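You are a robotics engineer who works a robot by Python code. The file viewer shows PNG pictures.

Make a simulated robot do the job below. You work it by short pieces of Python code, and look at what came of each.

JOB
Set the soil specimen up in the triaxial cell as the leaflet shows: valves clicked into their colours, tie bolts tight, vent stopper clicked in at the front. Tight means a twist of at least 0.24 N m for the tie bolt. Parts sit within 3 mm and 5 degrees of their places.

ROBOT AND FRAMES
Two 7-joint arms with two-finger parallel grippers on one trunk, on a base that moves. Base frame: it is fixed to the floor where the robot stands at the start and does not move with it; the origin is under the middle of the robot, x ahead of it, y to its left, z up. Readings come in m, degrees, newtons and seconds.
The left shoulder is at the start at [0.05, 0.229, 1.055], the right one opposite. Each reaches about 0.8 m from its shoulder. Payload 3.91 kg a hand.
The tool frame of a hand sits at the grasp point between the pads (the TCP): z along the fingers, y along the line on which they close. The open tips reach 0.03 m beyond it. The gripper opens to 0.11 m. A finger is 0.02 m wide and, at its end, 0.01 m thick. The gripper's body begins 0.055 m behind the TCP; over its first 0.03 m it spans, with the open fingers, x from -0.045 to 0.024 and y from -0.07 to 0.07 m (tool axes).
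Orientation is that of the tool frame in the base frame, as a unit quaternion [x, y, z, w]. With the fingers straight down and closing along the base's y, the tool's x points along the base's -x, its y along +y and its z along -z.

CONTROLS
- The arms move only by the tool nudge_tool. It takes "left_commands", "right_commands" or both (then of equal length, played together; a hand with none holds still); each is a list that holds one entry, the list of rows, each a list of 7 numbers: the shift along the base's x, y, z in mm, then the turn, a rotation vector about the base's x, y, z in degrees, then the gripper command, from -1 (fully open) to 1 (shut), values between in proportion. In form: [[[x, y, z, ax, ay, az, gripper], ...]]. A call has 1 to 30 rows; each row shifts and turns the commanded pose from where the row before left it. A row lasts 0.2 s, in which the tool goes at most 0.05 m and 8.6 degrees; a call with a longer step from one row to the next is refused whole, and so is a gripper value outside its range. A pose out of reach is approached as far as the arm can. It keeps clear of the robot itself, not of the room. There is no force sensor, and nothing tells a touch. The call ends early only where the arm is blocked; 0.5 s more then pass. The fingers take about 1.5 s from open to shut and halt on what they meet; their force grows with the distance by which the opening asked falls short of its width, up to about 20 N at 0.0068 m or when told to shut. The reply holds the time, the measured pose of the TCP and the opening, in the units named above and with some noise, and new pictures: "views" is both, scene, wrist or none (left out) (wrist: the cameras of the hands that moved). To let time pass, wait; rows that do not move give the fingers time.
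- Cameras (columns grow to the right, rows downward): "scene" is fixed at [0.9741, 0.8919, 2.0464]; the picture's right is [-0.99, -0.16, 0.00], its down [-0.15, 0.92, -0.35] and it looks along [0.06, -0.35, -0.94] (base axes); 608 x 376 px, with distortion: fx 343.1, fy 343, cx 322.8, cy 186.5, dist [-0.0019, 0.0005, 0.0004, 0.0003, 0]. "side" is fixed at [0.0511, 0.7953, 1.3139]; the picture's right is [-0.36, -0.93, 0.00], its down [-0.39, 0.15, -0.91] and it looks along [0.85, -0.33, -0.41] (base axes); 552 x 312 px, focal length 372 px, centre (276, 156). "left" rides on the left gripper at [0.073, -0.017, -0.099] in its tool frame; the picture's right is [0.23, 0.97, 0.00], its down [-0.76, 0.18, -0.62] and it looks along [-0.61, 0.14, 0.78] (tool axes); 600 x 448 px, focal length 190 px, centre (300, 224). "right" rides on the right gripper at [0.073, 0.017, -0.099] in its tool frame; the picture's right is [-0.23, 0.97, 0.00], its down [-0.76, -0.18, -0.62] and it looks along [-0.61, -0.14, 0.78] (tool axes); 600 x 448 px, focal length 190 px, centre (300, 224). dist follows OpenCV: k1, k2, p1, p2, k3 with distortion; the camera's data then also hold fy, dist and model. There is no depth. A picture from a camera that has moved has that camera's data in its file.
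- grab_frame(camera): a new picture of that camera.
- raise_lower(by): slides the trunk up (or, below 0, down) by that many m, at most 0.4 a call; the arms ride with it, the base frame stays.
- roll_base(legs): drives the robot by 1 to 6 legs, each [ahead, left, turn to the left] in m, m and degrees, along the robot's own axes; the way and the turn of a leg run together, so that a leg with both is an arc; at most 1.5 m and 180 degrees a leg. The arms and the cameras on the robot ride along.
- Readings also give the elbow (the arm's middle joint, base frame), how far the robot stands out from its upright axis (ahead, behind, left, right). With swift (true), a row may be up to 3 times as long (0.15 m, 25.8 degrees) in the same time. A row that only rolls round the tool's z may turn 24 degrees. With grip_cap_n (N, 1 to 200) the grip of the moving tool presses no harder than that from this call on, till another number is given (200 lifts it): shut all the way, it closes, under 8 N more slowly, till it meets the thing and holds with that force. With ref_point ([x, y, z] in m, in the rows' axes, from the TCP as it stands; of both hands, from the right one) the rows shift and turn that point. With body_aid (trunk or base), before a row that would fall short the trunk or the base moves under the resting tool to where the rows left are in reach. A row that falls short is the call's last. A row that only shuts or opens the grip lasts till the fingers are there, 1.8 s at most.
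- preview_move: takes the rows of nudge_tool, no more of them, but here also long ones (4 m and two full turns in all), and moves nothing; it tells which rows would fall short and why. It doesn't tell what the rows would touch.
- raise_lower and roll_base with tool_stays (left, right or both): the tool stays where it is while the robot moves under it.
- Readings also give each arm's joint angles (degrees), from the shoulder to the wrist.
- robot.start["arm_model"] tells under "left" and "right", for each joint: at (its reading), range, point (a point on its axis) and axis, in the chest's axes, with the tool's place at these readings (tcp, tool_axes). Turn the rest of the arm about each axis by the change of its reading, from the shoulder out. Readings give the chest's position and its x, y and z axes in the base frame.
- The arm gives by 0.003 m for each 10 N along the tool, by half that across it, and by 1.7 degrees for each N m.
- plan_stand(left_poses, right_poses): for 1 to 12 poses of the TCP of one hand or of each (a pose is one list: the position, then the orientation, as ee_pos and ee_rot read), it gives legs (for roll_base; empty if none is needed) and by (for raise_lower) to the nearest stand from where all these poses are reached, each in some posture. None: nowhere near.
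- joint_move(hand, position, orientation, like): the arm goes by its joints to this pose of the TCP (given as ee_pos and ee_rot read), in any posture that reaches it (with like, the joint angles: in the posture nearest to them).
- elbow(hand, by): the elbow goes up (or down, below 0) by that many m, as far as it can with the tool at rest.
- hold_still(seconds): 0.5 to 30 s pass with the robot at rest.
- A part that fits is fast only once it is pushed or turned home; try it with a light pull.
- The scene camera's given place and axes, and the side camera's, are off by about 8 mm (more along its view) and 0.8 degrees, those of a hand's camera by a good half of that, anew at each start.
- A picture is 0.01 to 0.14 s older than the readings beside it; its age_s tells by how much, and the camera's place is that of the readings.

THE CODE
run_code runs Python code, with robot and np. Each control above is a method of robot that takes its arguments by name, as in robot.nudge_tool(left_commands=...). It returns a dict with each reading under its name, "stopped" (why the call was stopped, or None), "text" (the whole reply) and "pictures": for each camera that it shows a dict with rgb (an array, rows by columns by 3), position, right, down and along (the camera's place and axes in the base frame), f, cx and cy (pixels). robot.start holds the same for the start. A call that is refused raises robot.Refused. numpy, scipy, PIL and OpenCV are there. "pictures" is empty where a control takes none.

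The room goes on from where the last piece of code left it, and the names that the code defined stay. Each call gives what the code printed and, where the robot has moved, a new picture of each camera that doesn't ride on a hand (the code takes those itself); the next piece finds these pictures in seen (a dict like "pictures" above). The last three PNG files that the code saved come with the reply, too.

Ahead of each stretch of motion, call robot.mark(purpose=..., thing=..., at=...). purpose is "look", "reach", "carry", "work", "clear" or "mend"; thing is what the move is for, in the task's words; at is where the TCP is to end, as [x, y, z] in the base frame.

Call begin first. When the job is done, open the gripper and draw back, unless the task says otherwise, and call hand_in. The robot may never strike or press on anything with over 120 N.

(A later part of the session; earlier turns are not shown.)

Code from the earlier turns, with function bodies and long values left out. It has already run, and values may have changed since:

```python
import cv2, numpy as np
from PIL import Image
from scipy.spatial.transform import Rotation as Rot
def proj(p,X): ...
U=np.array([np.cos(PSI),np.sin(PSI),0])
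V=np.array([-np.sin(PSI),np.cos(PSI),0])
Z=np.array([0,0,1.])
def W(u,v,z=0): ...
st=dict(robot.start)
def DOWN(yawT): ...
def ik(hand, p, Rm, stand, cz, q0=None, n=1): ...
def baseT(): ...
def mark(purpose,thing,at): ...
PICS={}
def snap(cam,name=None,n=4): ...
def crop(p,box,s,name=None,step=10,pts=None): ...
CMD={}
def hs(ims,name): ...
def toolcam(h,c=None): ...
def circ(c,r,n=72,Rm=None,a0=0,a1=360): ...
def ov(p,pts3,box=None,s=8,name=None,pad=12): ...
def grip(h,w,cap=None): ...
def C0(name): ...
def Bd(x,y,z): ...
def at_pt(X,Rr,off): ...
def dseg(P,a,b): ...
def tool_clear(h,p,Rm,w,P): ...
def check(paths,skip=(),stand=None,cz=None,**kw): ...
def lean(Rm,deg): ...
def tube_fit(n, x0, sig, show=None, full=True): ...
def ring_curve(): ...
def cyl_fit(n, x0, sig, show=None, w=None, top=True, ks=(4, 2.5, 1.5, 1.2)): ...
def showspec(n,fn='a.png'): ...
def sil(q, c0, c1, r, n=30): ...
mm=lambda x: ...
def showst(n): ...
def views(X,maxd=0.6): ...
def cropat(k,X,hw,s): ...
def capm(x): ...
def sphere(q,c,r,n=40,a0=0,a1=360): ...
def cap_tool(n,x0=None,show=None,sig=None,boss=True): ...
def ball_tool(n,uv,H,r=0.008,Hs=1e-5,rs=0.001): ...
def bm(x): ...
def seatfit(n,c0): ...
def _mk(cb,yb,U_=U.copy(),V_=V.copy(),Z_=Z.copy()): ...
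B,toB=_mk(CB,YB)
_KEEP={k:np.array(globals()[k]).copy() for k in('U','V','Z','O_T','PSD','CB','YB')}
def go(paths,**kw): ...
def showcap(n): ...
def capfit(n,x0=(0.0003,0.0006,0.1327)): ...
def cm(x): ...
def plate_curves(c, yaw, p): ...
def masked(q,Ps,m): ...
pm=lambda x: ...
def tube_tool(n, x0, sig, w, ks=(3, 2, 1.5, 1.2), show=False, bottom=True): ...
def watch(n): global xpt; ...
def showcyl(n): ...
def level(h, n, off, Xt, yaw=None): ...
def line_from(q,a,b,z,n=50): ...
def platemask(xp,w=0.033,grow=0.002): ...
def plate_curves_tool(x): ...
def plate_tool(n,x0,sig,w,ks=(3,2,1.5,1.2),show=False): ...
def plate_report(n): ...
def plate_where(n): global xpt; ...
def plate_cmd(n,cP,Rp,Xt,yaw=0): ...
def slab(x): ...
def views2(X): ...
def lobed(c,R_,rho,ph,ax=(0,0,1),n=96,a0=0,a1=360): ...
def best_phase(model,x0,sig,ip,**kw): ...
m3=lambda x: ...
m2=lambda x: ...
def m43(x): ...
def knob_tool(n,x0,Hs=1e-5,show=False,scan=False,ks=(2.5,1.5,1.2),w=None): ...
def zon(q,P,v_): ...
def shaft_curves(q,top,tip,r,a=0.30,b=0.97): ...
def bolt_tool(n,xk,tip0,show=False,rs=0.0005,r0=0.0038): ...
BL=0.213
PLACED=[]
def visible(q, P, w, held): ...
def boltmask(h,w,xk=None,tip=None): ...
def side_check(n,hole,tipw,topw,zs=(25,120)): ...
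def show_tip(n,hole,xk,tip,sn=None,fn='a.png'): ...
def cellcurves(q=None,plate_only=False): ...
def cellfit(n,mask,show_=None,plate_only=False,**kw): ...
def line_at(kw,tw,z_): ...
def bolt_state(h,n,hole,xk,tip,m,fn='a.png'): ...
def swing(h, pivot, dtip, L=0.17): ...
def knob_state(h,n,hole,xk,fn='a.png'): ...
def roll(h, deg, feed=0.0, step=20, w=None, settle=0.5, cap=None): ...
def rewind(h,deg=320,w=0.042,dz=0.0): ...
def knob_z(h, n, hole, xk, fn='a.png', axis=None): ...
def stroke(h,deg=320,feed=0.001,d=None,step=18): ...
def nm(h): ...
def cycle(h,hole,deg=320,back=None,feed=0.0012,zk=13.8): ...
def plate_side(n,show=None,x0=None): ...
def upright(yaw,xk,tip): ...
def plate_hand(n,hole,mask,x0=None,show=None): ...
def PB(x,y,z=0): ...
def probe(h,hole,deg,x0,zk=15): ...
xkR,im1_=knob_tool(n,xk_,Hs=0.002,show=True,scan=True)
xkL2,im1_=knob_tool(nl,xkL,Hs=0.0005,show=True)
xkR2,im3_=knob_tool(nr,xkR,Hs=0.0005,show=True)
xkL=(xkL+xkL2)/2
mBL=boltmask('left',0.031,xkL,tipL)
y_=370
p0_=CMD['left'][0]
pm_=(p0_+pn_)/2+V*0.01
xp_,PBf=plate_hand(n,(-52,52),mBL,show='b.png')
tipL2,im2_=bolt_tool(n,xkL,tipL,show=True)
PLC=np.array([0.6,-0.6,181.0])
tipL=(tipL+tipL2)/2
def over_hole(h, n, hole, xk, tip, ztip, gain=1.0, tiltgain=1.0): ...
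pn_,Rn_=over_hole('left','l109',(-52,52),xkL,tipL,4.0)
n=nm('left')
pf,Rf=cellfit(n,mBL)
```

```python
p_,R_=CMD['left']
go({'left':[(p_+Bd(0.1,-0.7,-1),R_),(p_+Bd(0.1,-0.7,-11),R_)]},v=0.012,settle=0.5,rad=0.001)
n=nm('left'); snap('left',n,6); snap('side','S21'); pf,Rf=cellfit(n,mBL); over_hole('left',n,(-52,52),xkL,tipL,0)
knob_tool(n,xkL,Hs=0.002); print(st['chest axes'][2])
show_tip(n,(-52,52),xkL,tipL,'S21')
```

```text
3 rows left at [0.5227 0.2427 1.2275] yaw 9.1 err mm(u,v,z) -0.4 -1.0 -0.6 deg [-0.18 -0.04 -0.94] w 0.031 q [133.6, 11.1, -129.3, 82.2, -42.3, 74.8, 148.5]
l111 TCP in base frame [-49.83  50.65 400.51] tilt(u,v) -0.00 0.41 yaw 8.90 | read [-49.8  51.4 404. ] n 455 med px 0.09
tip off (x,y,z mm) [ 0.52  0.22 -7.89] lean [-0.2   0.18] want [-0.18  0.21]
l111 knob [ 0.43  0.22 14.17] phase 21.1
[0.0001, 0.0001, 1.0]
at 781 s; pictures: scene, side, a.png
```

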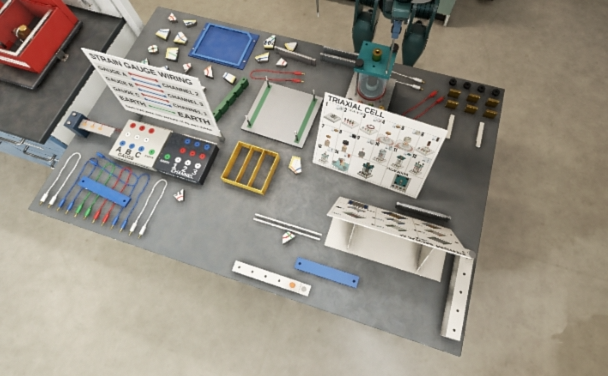

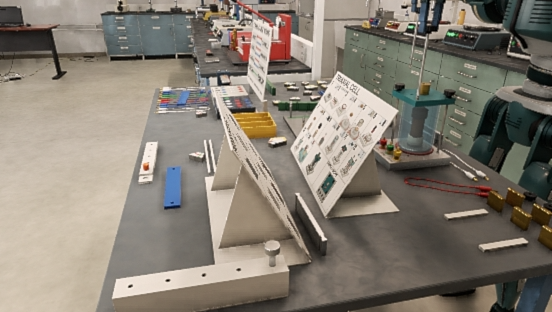

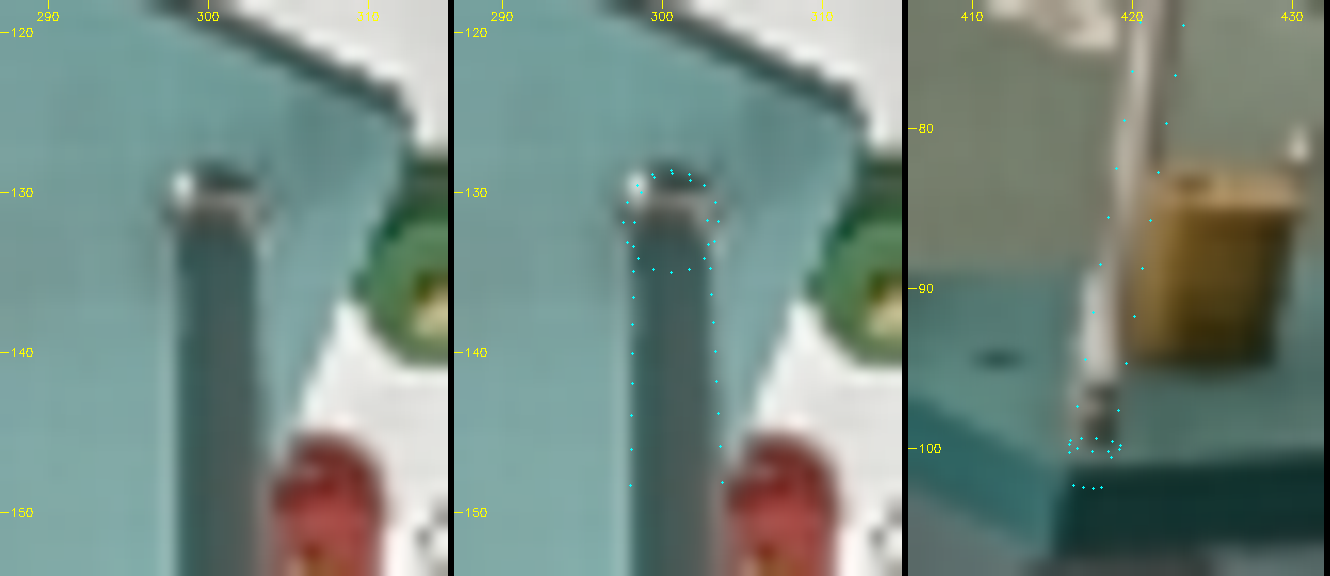

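```python
p_,R_=CMD['left']
go({'left':[(p_+Bd(-0.8,0.4,-143),R_)]},v=0.022,settle=0.5)
n=nm('left'); kw_,tw_=bolt_state('left',n,(-52,52),xkL,tipL,mBL); xk2_=knob_tool(n,xkL,Hs=0.002)
```

```text
9 rows left at [0.5227 0.2426 1.0853] yaw 8.9 err mm(u,v,z) 0.4 -1.4 0.2 deg [-0.26 -0.03 -1.06] w 0.031 q [121.3, 8.5, -136.4, 88.0, -50.9, 56.9, 153.8]
l112 TCP in base frame [-49.74  51.6  256.74] tilt(u,v) -0.11 0.45 yaw 8.90 | read [-49.8  51.3 261.9] n 327 med px 0.09
  knob [-50.13  51.85 242.35] tip [-51.26  52.69  29.36] at plate [-50.5   52.12] chest [0.0, 0.0001, 1.0]
l112 knob [ 0.49  0.12 13.95] phase 20.9
at 784 s; pictures: scene, side, a.png
```

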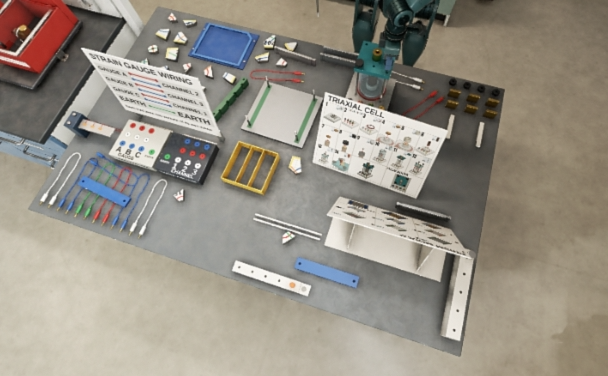

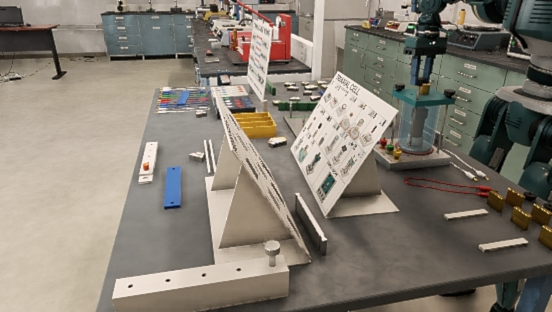

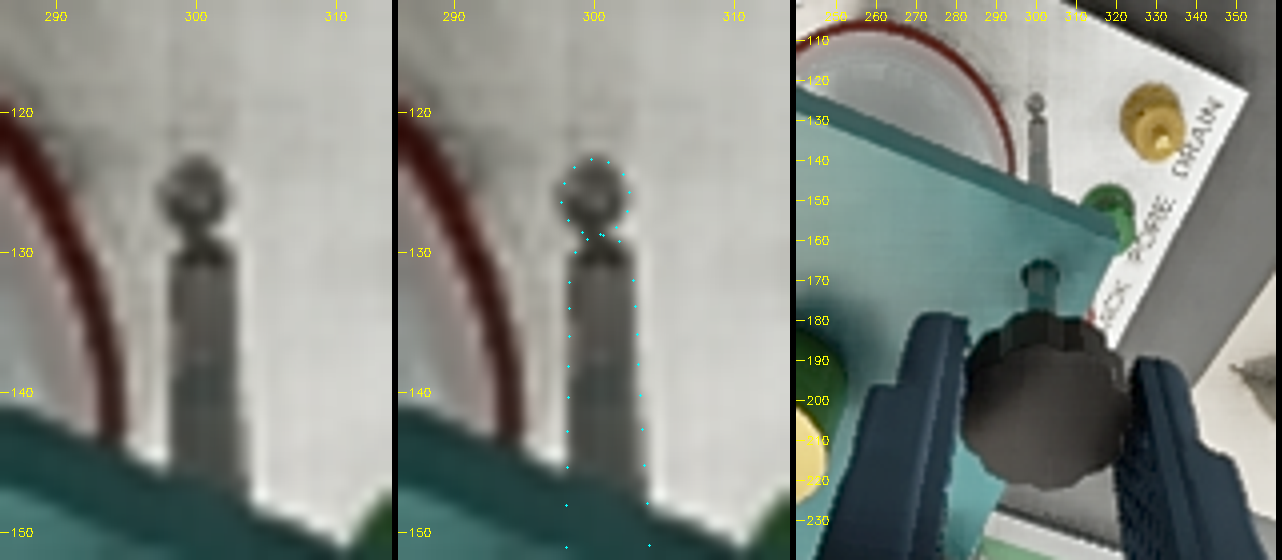

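```python
p_,R_=CMD['left']
go({'left':[(p_+Bd(-0.9,-0.6,-25.5),R_)]},v=0.016,settle=0.5)
n=nm('left'); kw_,tw_=bolt_state('left',n,(-52,52),xkL,tipL,mBL); xk2_=knob_tool(n,xkL,Hs=0.002)
snap('side','S22'); qd=C0('S22'); uv=proj(qd,B(-52,52,0)).round().astype(int); pf,Rf=PICS[n]['ftcp']
_=ov(qd,[circ(B(-52,52,0),0.0042,10)]+[c[::3] for c in shaft_curves(qd,pf+Rf.apply(xkL[:3]),pf+Rf.apply(tipL),0.0036,0.6,1.0)],(uv[0]-16,uv[1]-28,uv[0]+16,uv[1]+10),16,'b.png')
```

```text
4 rows left at [0.5211 0.2415 1.0595] yaw 8.9 err mm(u,v,z) -0.3 -1.9 -0.1 deg [-0.3   0.03 -1.06] w 0.031 q [119.0, 7.8, -137.9, 88.3, -52.5, 53.9, 154.7]
l113 TCP in base frame [-51.04  50.16 231.78] tilt(u,v) -0.14 0.46 yaw 8.91 | read [-51.4  50.2 236.1] n 248 med px 0.08
  knob [-51.44  50.4  217.39] tip [-52.66  51.26   4.39] at plate [-51.69  50.58] chest [0.0, 0.0001, 1.0]
l113 knob [ 0.68  0.05 13.71] phase 21.2
at 785 s; pictures: scene, side, a.png, b.png
```

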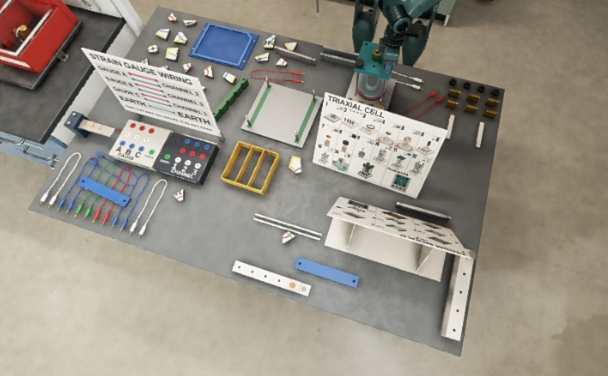

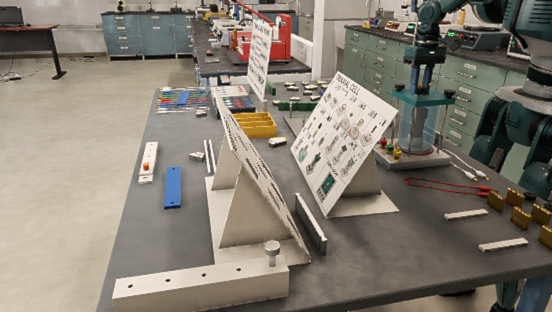

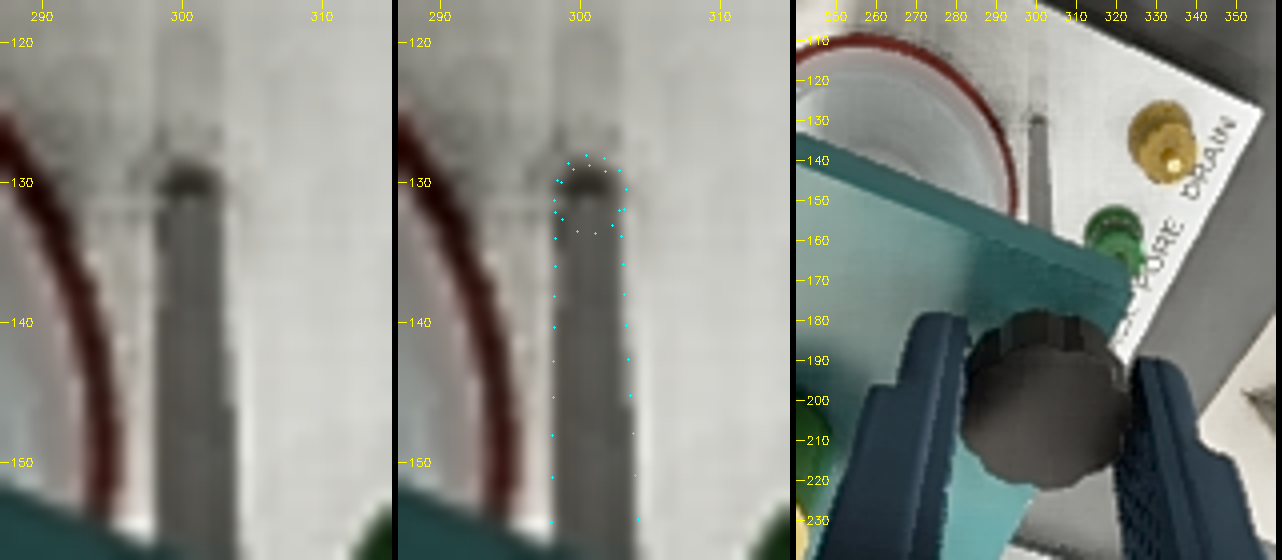

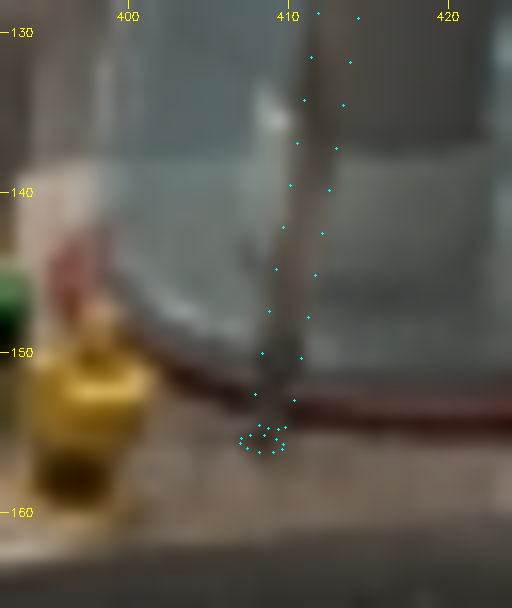

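```python
p_,R_=CMD['left']
go({'left':[(p_+Bd(0.4,0.8,-1.5),R_),(p_+Bd(0.4,0.9,-10.3),R_)]},v=0.012,settle=0.5,rad=0.001)
n=nm('left'); kw_,tw_=bolt_state('left',n,(-52,52),xkL,tipL,mBL)
x_,kw_,za_=knob_z('left',nm('left'),(-52,52),xkL,fn='b.png')
```

```text
3 rows left at [0.5215 0.2439 1.0499] yaw 9.0 err mm(u,v,z) -0.2 -0.5 0.6 deg [-0.27 -0.13 -1.  ] w 0.031 q [117.8, 7.4, -138.3, 87.7, -52.9, 53.1, 154.8]
l114 TCP in base frame [-50.38  51.57 222.42] tilt(u,v) -0.12 0.44 yaw 8.89 | read [-51.   52.6 226.5] n 230 med px 0.08
  knob [-50.78  51.82 208.03] tip [-51.95  52.59  -4.97] at plate [-50.97  51.94] chest [0.0001, 0.0001, 1.0]
l115 TCP in base frame [-50.4   51.57 222.42] tilt(u,v) -0.12 0.44 yaw 8.90 | read [-51.   52.6 226.5] n 234 med px 0.09
scores [(np.float64(0.339), np.float64(22.5)), (np.float64(0.347), np.float64(22.0)), (np.float64(0.35), np.float64(22.2)), (np.float64(0.351), np.float64(22.1))]
l115 knob [ 1.1   0.21 13.36] phase 22.5
  knob top [-51.55  51.71 209.05] on axis z 209.23 world phase 31.4 chest [0.0001, 0.0001, 1.0] J7 154.8
at 787 s; pictures: scene, side, a.png, b.png
```

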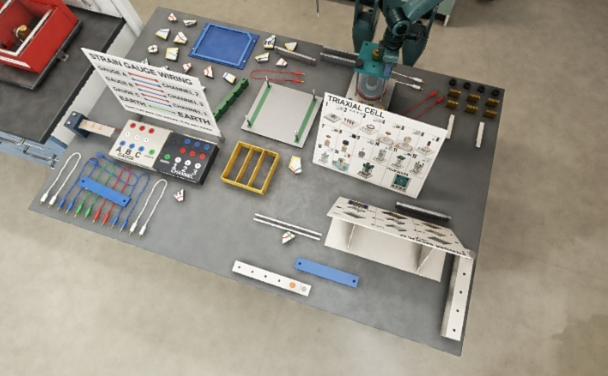

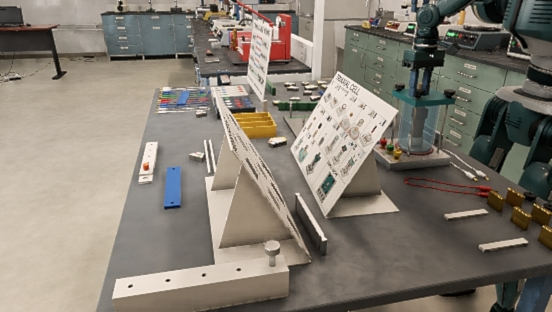

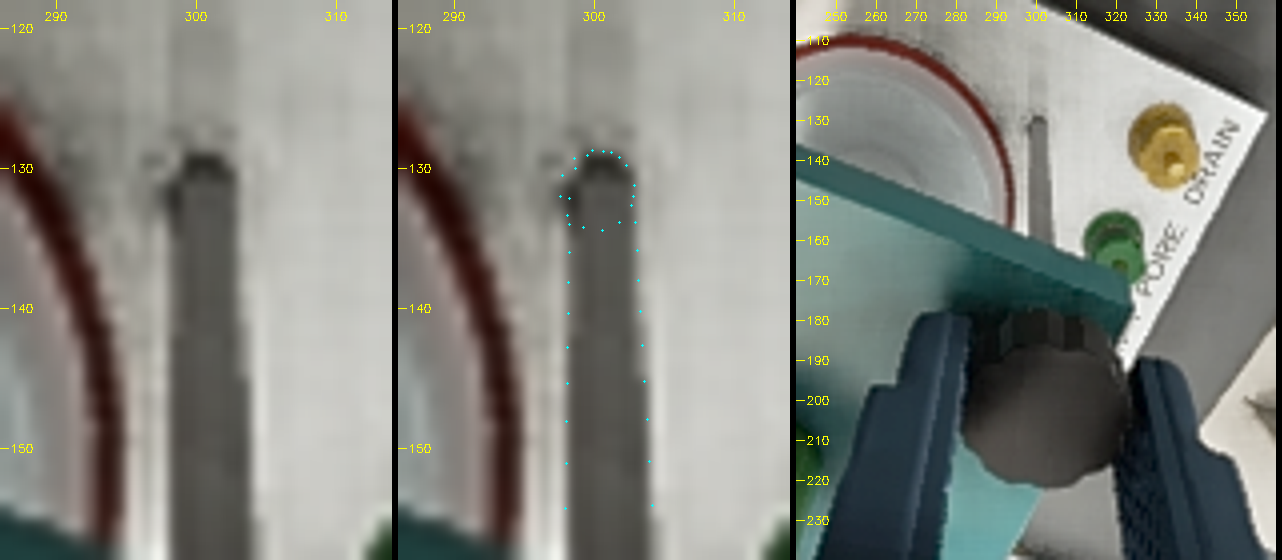

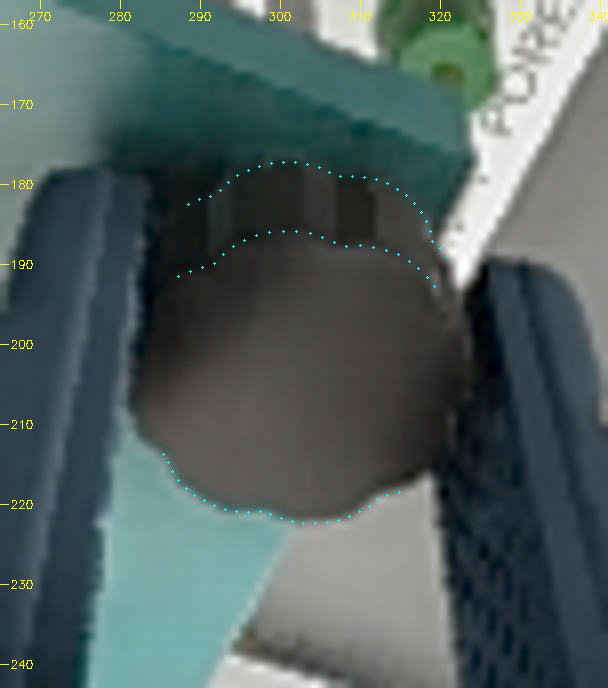

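```python
mark('work','tie bolt',CMD['left'][0])
roll('left',315,feed=0.0018,step=16,settle=0)
x_,kw_,za_=knob_z('left',nm('left'),(-52,52),xkL,fn='b.png')
r_=cycle('left',(-52,52),deg=315,zk=14.5)
snap('side','S23'); xs_=plate_side('S23')
```

```text
roll 315 left at [0.5197 0.2438 1.0486] yaw 54.1 err mm(u,v,z) -2.1 -0.5 1.1 deg [-0.12 -0.42 -0.85] w 0.031 q [97.0, 20.5, -107.6, 87.6, -83.0, 75.1, -150.1]
l116 TCP in base frame [-51.02  52.2  220.5 ] tilt(u,v) 0.08 0.62 yaw 53.95 | read [-51.4  52.6 225.2] n 339 med px 0.16
scores [(np.float64(0.378), np.float64(20.8)), (np.float64(0.378), np.float64(20.9)), (np.float64(0.379), np.float64(20.9)), (np.float64(0.657), np.float64(0.1))]
l116 knob [ 0.68  0.29 14.26] phase 20.8
  knob top [-51.64  51.98 206.24] on axis z 206.71 world phase 33.1 chest [-0.0003, 0.0001, 1.0] J7 -150.1
roll -315 left at [0.5213 0.2422 1.0486] yaw 9.5 err mm(u,v,z) -0.4 -2.2 1.1 deg [-0.29 -0.09 -0.55] w 0.0422 q [114.0, 11.1, -132.1, 87.7, -60.6, 57.6, 158.9]
l117 TCP in base frame [-51.11  51.56 221.05] tilt(u,v) -0.08 0.48 yaw 9.29 | read [-51.2  50.9 225.1] n 238 med px 0.08
scores [(np.float64(0.335), np.float64(21.7)), (np.float64(0.336), np.float64(21.7)), (np.float64(0.338), np.float64(21.7)), (np.float64(0.339), np.float64(21.6))]
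l117 knob [ 0.78 -0.02 14.08] phase 21.7
  knob top [-51.9   51.53 206.97] on axis z 206.55 world phase 32.6 chest [-0.0002, 0.0001, 1.0] J7 158.9
grip width 0.03
roll 315 left at [0.5209 0.2435 1.0478] yaw 54.2 err mm(u,v,z) -0.9 -0.8 1.5 deg [-0.12 -0.22 -0.85] w 0.03 q [97.7, 20.4, -108.3, 87.7, -82.4, 74.6, -150.0]
l118 TCP in base frame [-51.13  52.03 219.53] tilt(u,v) 0.07 0.68 yaw 54.17 | read [-50.2  52.4 224.4] n 344 med px 0.17
scores [(np.float64(0.385), np.float64(21.2)), (np.float64(0.386), np.float64(21.2)), (np.float64(0.386), np.float64(21.3)), (np.float64(0.387), np.float64(21.2))]
l118 knob [ 0.53  0.21 14.27] phase 21.2
  knob top [-51.59  51.89 205.25] on axis z 205.63 world phase 33.0 chest [-0.0003, 0.0, 1.0] J7 -150.0
== sank 1.3, top 205.4, knob lag in hand 0.5 deg (mod 45)
S23 plate shift [0.72 1.05 0.52] tilt about u,v [ 0.2  -0.24]
at 801 s; pictures: scene, side, b.png, a.png
```

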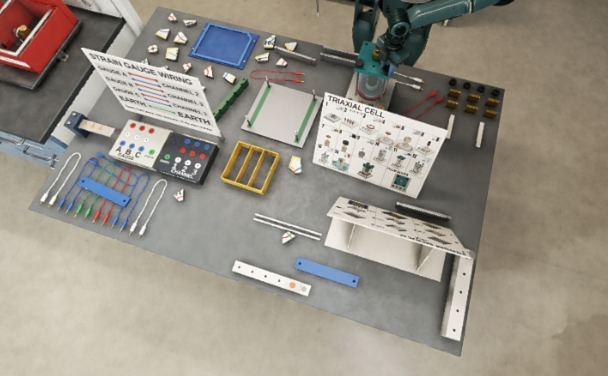

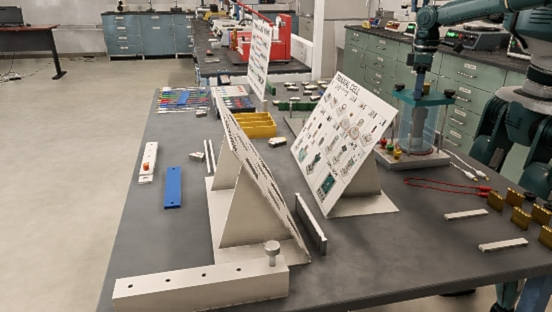

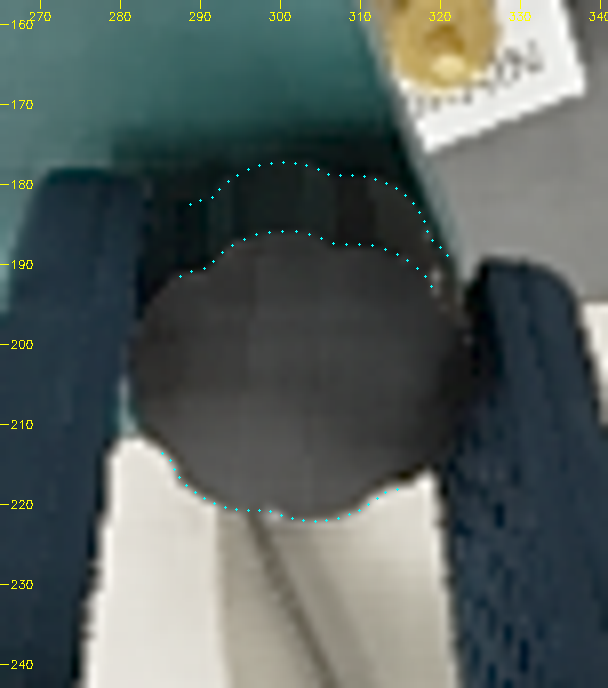

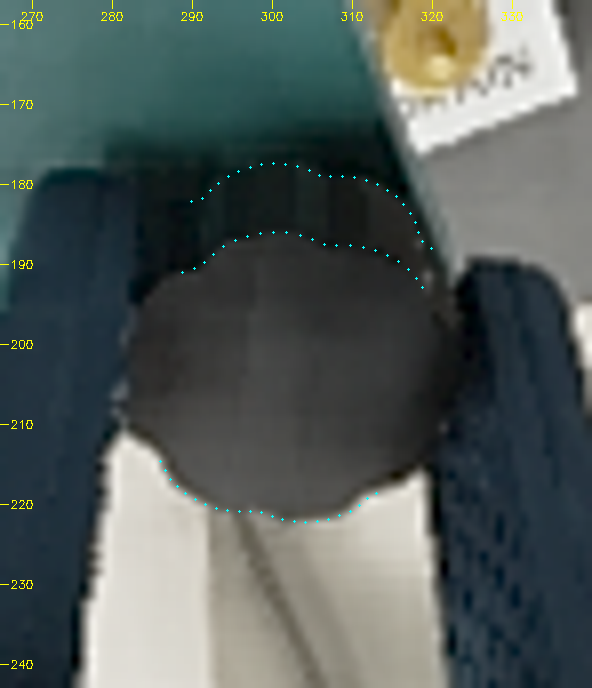

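```python
r_=cycle('left',(-52,52),deg=322,back=315,zk=14.5)
r_=cycle('left',(-52,52),deg=322,back=322,zk=14.5)
snap('side','S24'); xs_=plate_side('S24')
```

```text
roll -315 left at [0.5217 0.2442 1.046 ] yaw 9.4 err mm(u,v,z) -0.1 -0.2 -0.3 deg [-0.4  -0.04 -0.61] w 0.0425 q [112.9, 11.4, -131.3, 87.3, -61.6, 58.1, 159.2]
l119 TCP in base frame [-50.54  52.19 218.42] tilt(u,v) -0.15 0.27 yaw 9.34 | read [-50.8  52.9 222.6] n 235 med px 0.09
scores [(np.float64(0.27), np.float64(23.1)), (np.float64(0.27), np.float64(23.1)), (np.float64(0.272), np.float64(23.1)), (np.float64(0.273), np.float64(23.1))]
l119 knob [ 1.54 -0.4  12.32] phase 23.1
  knob top [-52.02  51.61 206.1 ] on axis z 205.55 world phase 31.3 chest [0.0001, 0.0001, 1.0] J7 159.2
grip width 0.0312
roll 322 left at [0.5204 0.2438 1.0451] yaw 47.2 err mm(u,v,z) -0.7 -0.3 -0.7 deg [-0.28 -0.67 -0.76] w 0.0311 q [96.3, 21.0, -106.8, 88.0, -83.6, 75.3, -156.8]
l120 TCP in base frame [-51.68  51.45 218.41] tilt(u,v) 0.42 0.55 yaw 47.32 | read [-50.9  52.5 221.7] n 356 med px 0.15
scores [(np.float64(0.374), np.float64(23.3)), (np.float64(0.375), np.float64(23.3)), (np.float64(0.375), np.float64(23.3)), (np.float64(0.378), np.float64(23.4))]
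l120 knob [-0.23  0.2  14.48] phase 23.3
  knob top [-51.56  51.89 203.94] on axis z 204.32 world phase 24.0 chest [-0.0001, 0.0005, 1.0] J7 -156.8
== sank 1.7, top 204.1, knob lag in hand -0.2 deg (mod 45)
roll -322 left at [0.521  0.2432 1.0455] yaw 9.4 err mm(u,v,z) -0.0 -0.9 -0.3 deg [-0.2   0.03 -0.57] w 0.0418 q [113.0, 11.9, -130.7, 87.7, -62.4, 58.5, 159.8]
l121 TCP in base frame [-51.23  51.77 218.6 ] tilt(u,v) -0.17 0.51 yaw 9.40 | read [-51.5  51.9 222.1] n 234 med px 0.09
scores [(np.float64(0.341), np.float64(30.5)), (np.float64(0.341), np.float64(30.5)), (np.float64(0.341), np.float64(30.6)), (np.float64(0.343), np.float64(30.5))]
l121 knob [ 0.98 -0.23 13.41] phase 30.5
  knob top [-52.2   51.51 205.19] on axis z 204.34 world phase 23.9 chest [0.0001, 0.0001, 1.0] J7 159.8
grip width 0.031
roll 322 left at [0.5207 0.2425 1.0455] yaw 47.2 err mm(u,v,z) -0.1 -1.5 0.4 deg [-0.34 -0.48 -0.84] w 0.0306 q [96.5, 20.7, -107.7, 87.7, -83.3, 74.8, -157.0]
l122 TCP in base frame [-51.89  51.11 217.54] tilt(u,v) 0.15 0.48 yaw 47.06 | read [-50.6  51.2 222.1] n 356 med px 0.13
scores [(np.float64(0.29), np.float64(28.1)), (np.float64(0.291), np.float64(28.1)), (np.float64(0.292), np.float64(28.0)), (np.float64(0.65), np.float64(10.3))]
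l122 knob [-0.53  0.13 14.51] phase 28.1
  knob top [-51.59  51.71 203.04] on axis z 203.17 world phase 19.0 chest [-0.0003, -0.0001, 1.0] J7 -157.0
== sank 1.7, top 203.1, knob lag in hand 2.4 deg (mod 45)
S24 plate shift [0.74 0.82 0.55] tilt about u,v [ 0.18 -0.37]
at 818 s; pictures: scene, side, a.png
```

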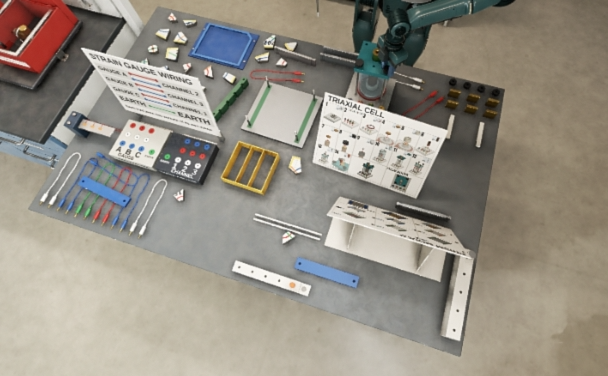

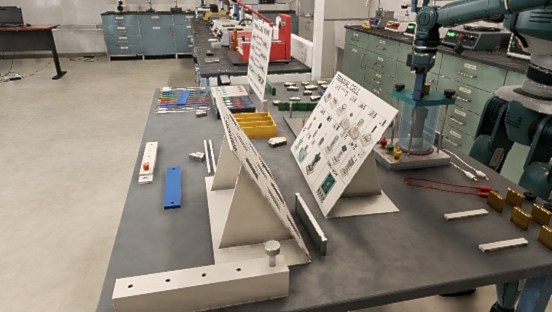

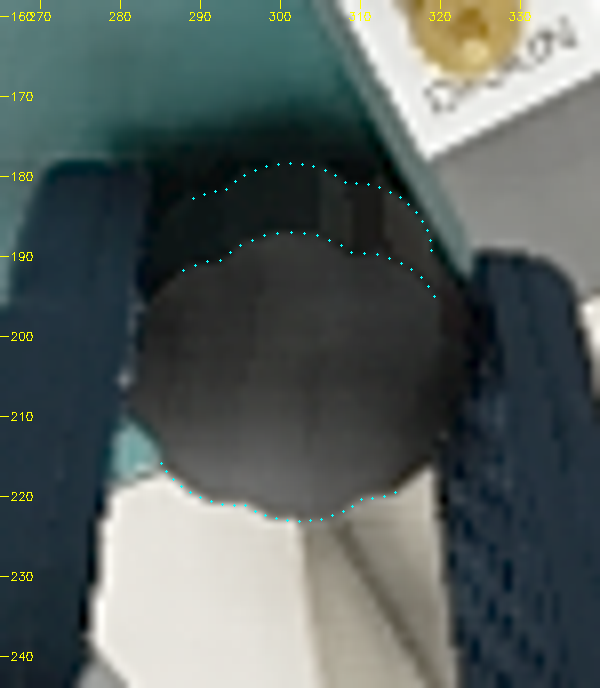

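```python
def finish(h,hole,deg=250,back=322,zk=14.5,feed=0.0006):
    if back: rewind(h,back)
    n=nm(h); x0,kw0,za0=knob_z(h,n,hole,np.array([0,0,zk*1e-3,0.4])); pf,Rf=PICS[n]['ftcp']; t=toB(pf)
    d=Bd((hole[0]+PLC[0]*.6-t[0])*0.6,(hole[1]+PLC[1]*.6-t[1])*0.6,np.clip((za0+kw0[2])/2+zk-t[2],-2,1)*0.5)
    stroke(h,deg,feed,d); x1,kw1,za1=knob_z(h,nm(h),hole,np.array([0,0,zk*1e-3,0.4]))
    print('== lag %.1f (mod 45)'%((-np.degrees(x1[3]-x0[3])+10)%45-10)); return x1[3]
ph_=finish('left',(-52,52),deg=260)
ph_=probe('left',(-52,52),20,ph_,14.5)
snap('side','S25'); xs_=plate_side('S25')
```

```text
roll -322 left at [0.5203 0.243  1.0446] yaw 9.6 err mm(u,v,z) -0.5 -1.0 -0.4 deg [-0.41 -0.12 -0.39] w 0.0416 q [112.2, 12.2, -130.1, 87.6, -63.2, 58.8, 160.1]
l123 TCP in base frame [-51.1   51.39 217.12] tilt(u,v) -0.12 0.35 yaw 9.51 | read [-52.2  51.7 221.2] n 233 med px 0.09
scores [(np.float64(0.286), np.float64(35.3)), (np.float64(0.287), np.float64(35.3)), (np.float64(0.288), np.float64(35.3)), (np.float64(0.289), np.float64(35.3))]
l123 knob [ 1.04  0.34 12.95] phase 35.3
  knob top [-52.2   51.63 204.18] on axis z 203.40 world phase 19.2 chest [0.0, 0.0001, 1.0] J7 160.1
grip width 0.0302
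roll 260 left at [0.5218 0.2426 1.0442] yaw 109.9 err mm(u,v,z) 1.3 -1.5 -0.8 deg [ 0.05 -0.23 -0.09] w 0.0303 q [98.7, 20.2, -110.3, 88.3, -81.7, 73.0, -93.9]
l124 TCP in base frame [-51.23  50.31 217.15] tilt(u,v) -0.34 0.95 yaw 109.95 | read [-48.3  52.8 220.8] n 152 med px 0.24
scores [(np.float64(0.209), np.float64(20.6)), (np.float64(0.216), np.float64(20.3)), (np.float64(0.216), np.float64(20.3)), (np.float64(0.226), np.float64(20.3))]
l124 knob [-1.02  0.04 14.14] phase 20.6
  knob top [-51.69  51.49 203.03] on axis z 202.90 world phase 44.3 chest [0.0, 0.0, 1.0] J7 -93.9
== lag 14.6 (mod 45)
roll 20 left at [0.5195 0.2421 1.0443] yaw 90.0 err mm(u,v,z) -0.9 -2.0 -0.7 deg [ 0.27 -0.35 -0.04] w 0.0311 q [97.8, 20.6, -109.0, 88.4, -82.6, 73.7, -113.9]
l125 TCP in base frame [-51.6   50.72 217.32] tilt(u,v) -0.18 0.87 yaw 90.12 | read [-50.7  51.7 220.9] n 136 med px 0.13
scores [(np.float64(0.297), np.float64(0.8)), (np.float64(0.297), np.float64(0.8)), (np.float64(0.3), np.float64(0.6)), (np.float64(0.642), np.float64(21.5))]
l125 knob [-0.8   0.18 14.68] phase 0.8
  knob top [-51.82  51.75 202.66] on axis z 202.88 world phase 44.3 chest [0.0, 0.0001, 1.0] J7 -113.9
== turned 20 knob lag (mod 45) 19.8
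S25 plate shift [0.73 0.69 0.35] tilt about u,v [ 0.23 -0.08]
at 828 s; pictures: scene, side, a.png
```

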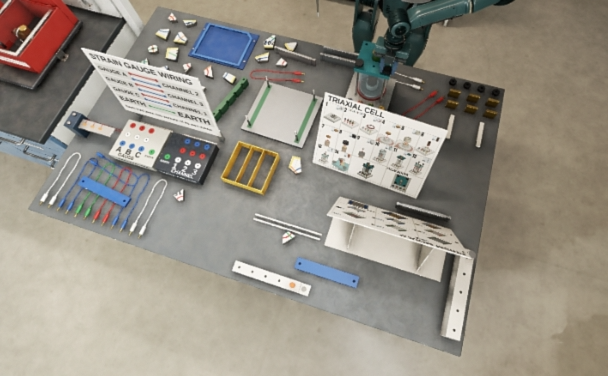

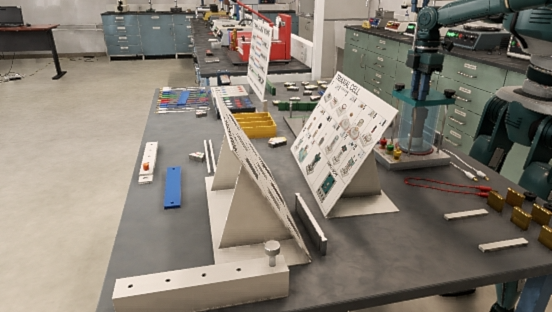

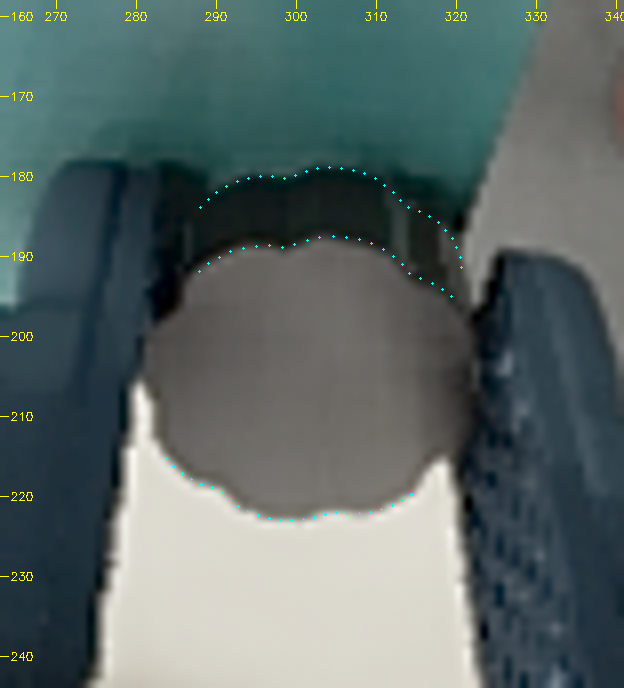

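```python
PLACED.append((-52,52)); NW_CMD=CMD['left']
xkR=(xkR+xkR2)/2; tipR=np.array([0.0005,0.0012,xkR[2]+BL])
for y_ in(130,140,150):
    Rn_=upright(y_,xkR,tipR); pn_=at_pt(PB(52,-52,9),Rn_,tipR); p0_=CMD['right'][0]; pm_=(p0_+pn_)/2; pm_[2]=1.265
    paths={'right':[(pm_,DOWN(y_/2)),(pn_+Z*0.016,Rn_),(pn_,Rn_)]}
    check(paths,skip=('knob1','knob2','knob3','knob4'))
    q_=st['right_joint angles']
    for w_ in paths['right'][:1]+[(pn_,Rn_),(pn_-Z*0.19,Rn_)]: q_=ik('right',w_[0],w_[1],baseT(),st['chest position'][2],q_)[0]
    print(y_,'at the bottom',q_)
pw_=W(0.335,0.16,1.13)
check({'left':[(CMD['left'][0]+Z*0.06,CMD['left'][1],0.047),(pw_,DOWN(120))]},skip=('knob1','knob2','knob3','knob4'))
```

```text
right ik err 0 end q [  99.   21.  -71.  103.  -77.  109. -135.] elbow [0.904 0.093 1.332] []
130 at the bottom [  82.   25.  -87.  111.  -98.   92. -135.]
right ik err 0 end q [  98.   21.  -69.  103.  -78.  111. -144.] elbow [0.903 0.094 1.326] []
140 at the bottom [  81.   25.  -86.  111.  -99.   93. -145.]
right ik err 0 end q [  98.   21.  -69.  103.  -78.  111. -154.] elbow [0.903 0.094 1.326] []
150 at the bottom [  80.   25.  -86.  111.  -99.   93. -155.]
left ik err 0 end q [ 114.   58. -111.  117.  -79.   84.  -94.] elbow [ 0.098 -0.023  1.347] []
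at 828 s; pictures: none, as the robot has not moved
```

```python
y_=152; Rn_=upright(y_,xkR,tipR); pn_=at_pt(PB(52,-52,9),Rn_,tipR); p0_=CMD['right'][0]; pm_=(p0_+pn_)/2; pm_[2]=1.265
mark('clear','tie bolt',pw_)
grip('left',0.047)
mark('carry','tie bolt',at_pt(B(52,-52,-5),Rn_,tipR))
go({'left':[(CMD['left'][0]+Z*0.06,CMD['left'][1],0.047),(pw_,DOWN(120))],'right':[(pm_,DOWN(y_/2)),(pn_+Z*0.016,Rn_),(pn_,Rn_)]},settle=0.5,wv=8.3,rad=0.03)
mBR=boltmask('right',0.031,xkR,tipR)
n=nm('right'); snap('right',n,6); snap('side','S26')
xp_,PBf=plate_hand(n,(52,-52),mBR,show='b.png')
pf,Rf=cellfit(n,mBR); xk2_=knob_tool(n,xkR,Hs=0.001); tipR2,im2_=bolt_tool(n,xkR,tipR,show=True); Image.fromarray(im2_).save('c.png')
over_hole('right',n,(52,-52),xkR,tipR2,4)
show_tip(n,(52,-52),xkR,tipR2,'S26')
```

```text
grip left at [0.5203 0.243  1.044 ] yaw 89.4 err mm(u,v,z) -0.1 -1.1 -1.0 deg [ 0.3  -0.46 -0.59] w 0.0471 q [97.8, 20.6, -109.0, 88.4, -82.7, 73.7, -114.4]
21 rows left at [0.3338 0.1587 1.1296] yaw 119.5 err mm(u,v,z) -1.2 -1.3 -0.4 deg [ 0.31 -0.22 -0.55] w 0.0471 q [114.8, 58.9, -111.8, 117.0, -79.0, 83.8, -94.8]
21 rows right at [0.627  0.1365 1.2443] yaw 153.8 err mm(u,v,z) 1.1 0.5 -2.2 deg [ 0.36 -0.03  1.84] w 0.0306 q [105.7, 23.0, -79.0, 104.2, -72.3, 102.2, -159.9]
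r95 TCP in base frame [ 53.52 -55.81 418.07] tilt(u,v) -0.28 0.96 yaw 153.45 | read [ 54.  -56.4 412.2] n 259 med px 0.29
  plate shift [-1.37  0.37  2.71] turn about u,v,z [0.01 0.01 0.19]
r95 TCP in base frame [ 56.46 -57.74 415.77] tilt(u,v) -0.68 1.24 yaw 153.40 | read [ 54.  -56.4 412.2] n 352 med px 0.29
r95 knob [-0.44 -0.35 15.32] phase 23.5
r95 tip [ -3.84   0.11 229.87] r 3.52 lean x,y [-0.67  0.18]
tip off (x,y,z mm) [-2.35  1.46  5.05] lean [-1.36  1.39] want [-0.21  0.18]
at 833 s; pictures: scene, side, b.png, c.png, a.png
```

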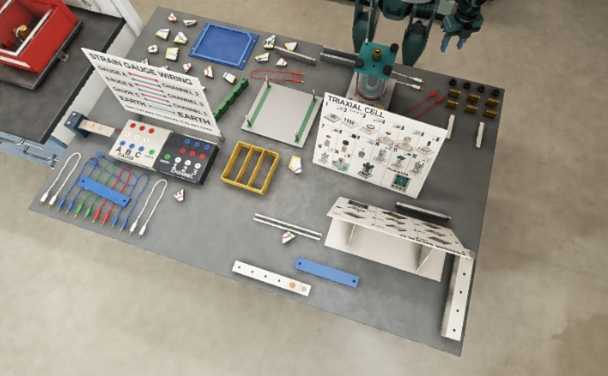

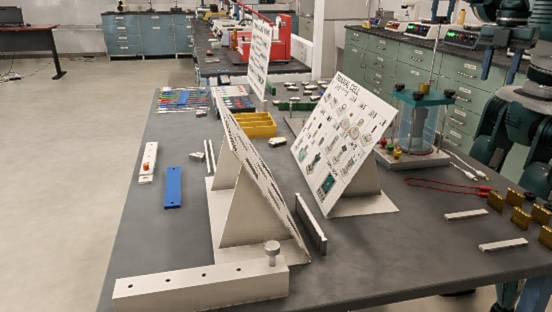

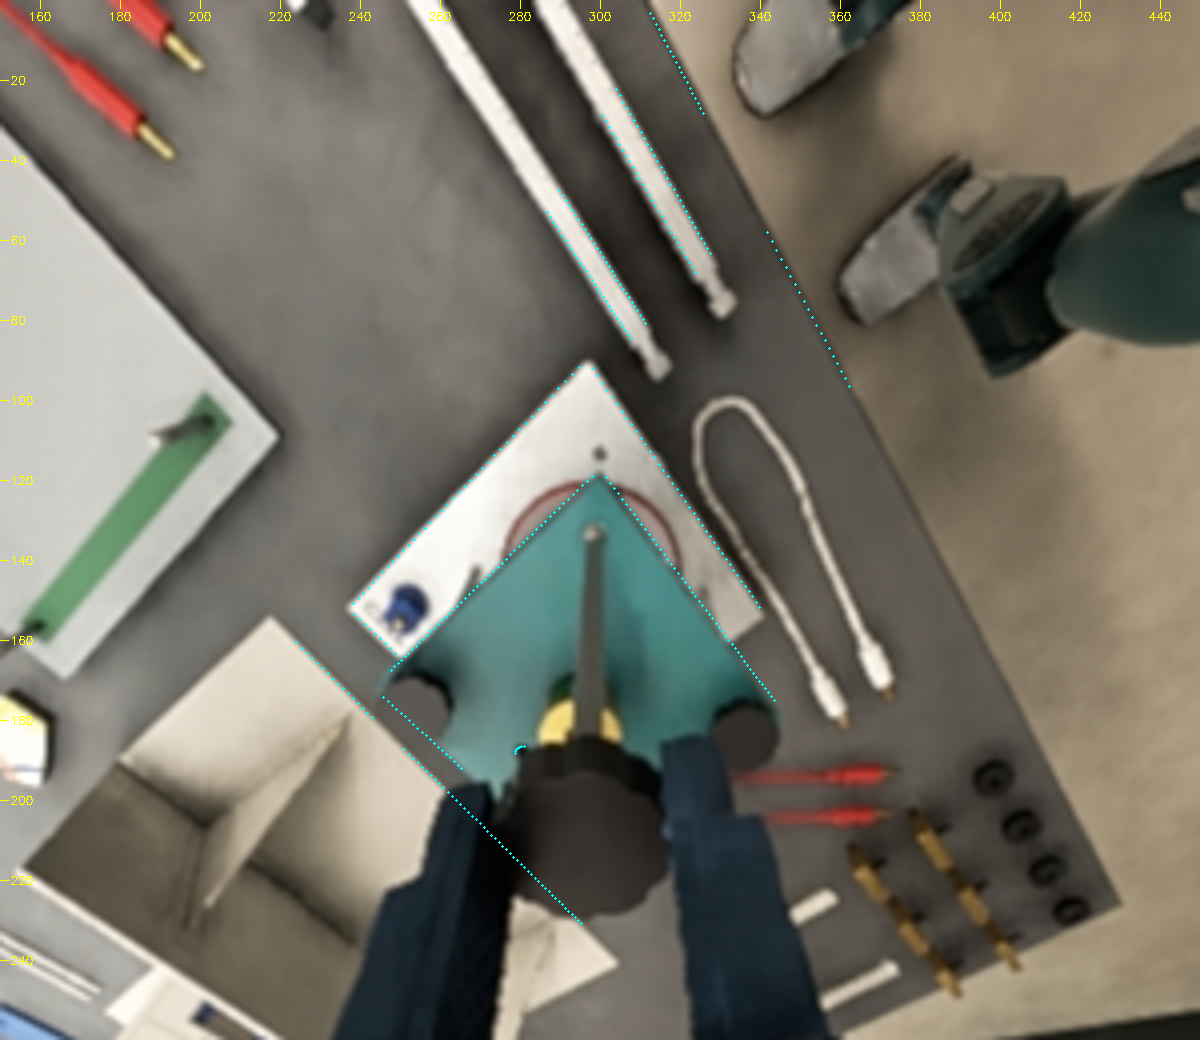

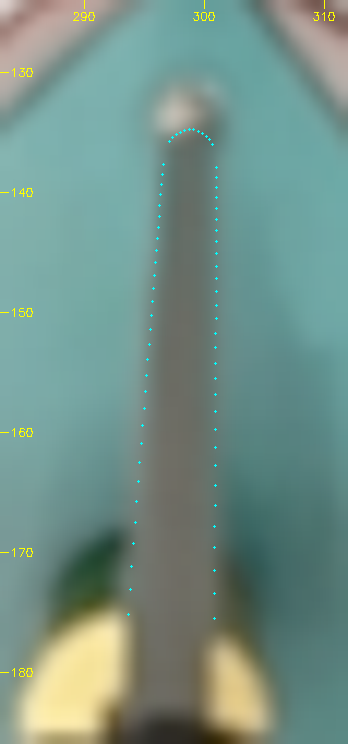

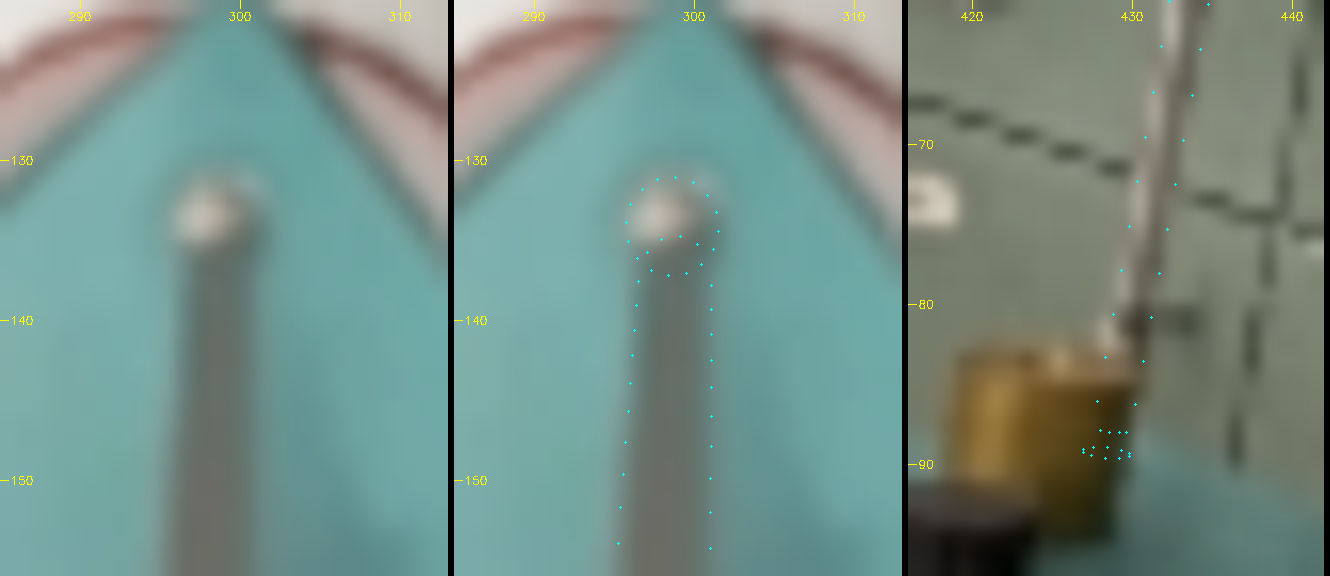

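```python
ims=[]
for n_ in ['r93','r94','r95']:
    q=toolcam('right'); q['rgb']=PICS[n_]['rgb']; ims.append(crop(q,(290,124,308,146),22))
hs(ims,'a.png')
q=toolcam('right')
for t_ in([1.2,0.1],[0,0.1],[-1.5,0.1],[-3.8,0.1]):
    P=np.array([[t_[0]*1e-3,t_[1]*1e-3,xkR[2]+BL]]); print(t_,proj(q,P).round(2),proj(q,P+[0.0035,0,0]).round(2))
for n_ in ['r93','r94','r95']:
    g=PICS[n_]['rgb'].astype(float); print(n_); print(g[127:140,295:304].mean(2).round().astype(int))
print([k for k in PICS if k.startswith('r7') or k.startswith('r8')])
```

```text
[1.2, 0.1] [[298.07 133.57]] [[297.53 131.22]]
[0, 0.1] [[298.25 134.36]] [[297.71 132.03]]
[-1.5, 0.1] [[298.47 135.35]] [[297.94 133.03]]
[-3.8, 0.1] [[298.82 136.85]] [[298.29 134.56]]
r93
[[102 104 107 108 108 109 108 104 102]
 [ 99 102 104 104 104 106 107 103 102]
 [ 97  98  99 101 102 104 105 101 100]
 [ 94  94 108 137 148 131 108  99  99]
 [ 93  94 131 199 220 182 127 100  98]
 [ 92  91 133 208 229 189 134 102  96]
 [ 92  90 122 186 198 158 120  98  94]
 [ 92  90 105 142 144 120 109  95  90]
 [ 90  90  96 106 104  96  97  90  87]
 [ 89  94  99  99  96  90  89  86  86]
 [ 89  95 101 100  97  91  86  84  84]
 [ 88  96 101 101  97  91  86  84  84]
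 [ 90  99 102 100  97  91  86  84  84]]
r94
[[103 102 102 103 102 101  99  96  93]
 [105 104 105 106 104 102 101  98  95]
 [104 104 105 107 106 103 101  99  98]
 [103 104 103 104 110 117 108 101 100]
 [104 102  95  97 127 159 149 115 102]
 [105 100  86  92 143 201 206 143 102]
 [107  99  79  89 149 215 226 154 103]
 [109  98  69  71 127 196 216 149 102]
 [108  95  66  61  87 143 179 134  99]
 [106  94  70  63  71 104 139 115  97]
 [106  94  72  67  73  87 105 101  99]
 [107  95  74  69  75  84  95 100 101]
 [110  94  73  69  77  86  96 103 103]]
r95
[[125 120 118 116 114 113 114 114 113]
 [125 120 117 114 111 112 114 114 113]
 [123 116 110 109 107 106 109 113 113]
 [119 112 112 110 110 114 109 109 113]
 [113 113 124 115 112 123 116 108 112]
 [115 127 144 128 103 103 111 110 112]
 [120 146 163 143 110  91  96 108 114]
 [120 138 145 121  90  76  86 107 114]
 [115 104  96  81  71  72  88 106 114]
 [117  96  75  70  71  78  94 108 113]
 [117  96  75  71  71  81 100 110 113]
 [118  91  73  72  72  82 101 110 112]
 [119  90  72  71  72  82 100 108 110]]
['r7', 'r8a', 'r8b', 'r70', 'r71', 'r72', 'r73', 'r74', 'r75', 'r76', 'r77', 'r78', 'r79', 'r80', 'r81', 'r82', 'r83', 'r84', 'r85', 'r86', 'r87', 'r88', 'r89']
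at 833 s; pictures: a.png
```

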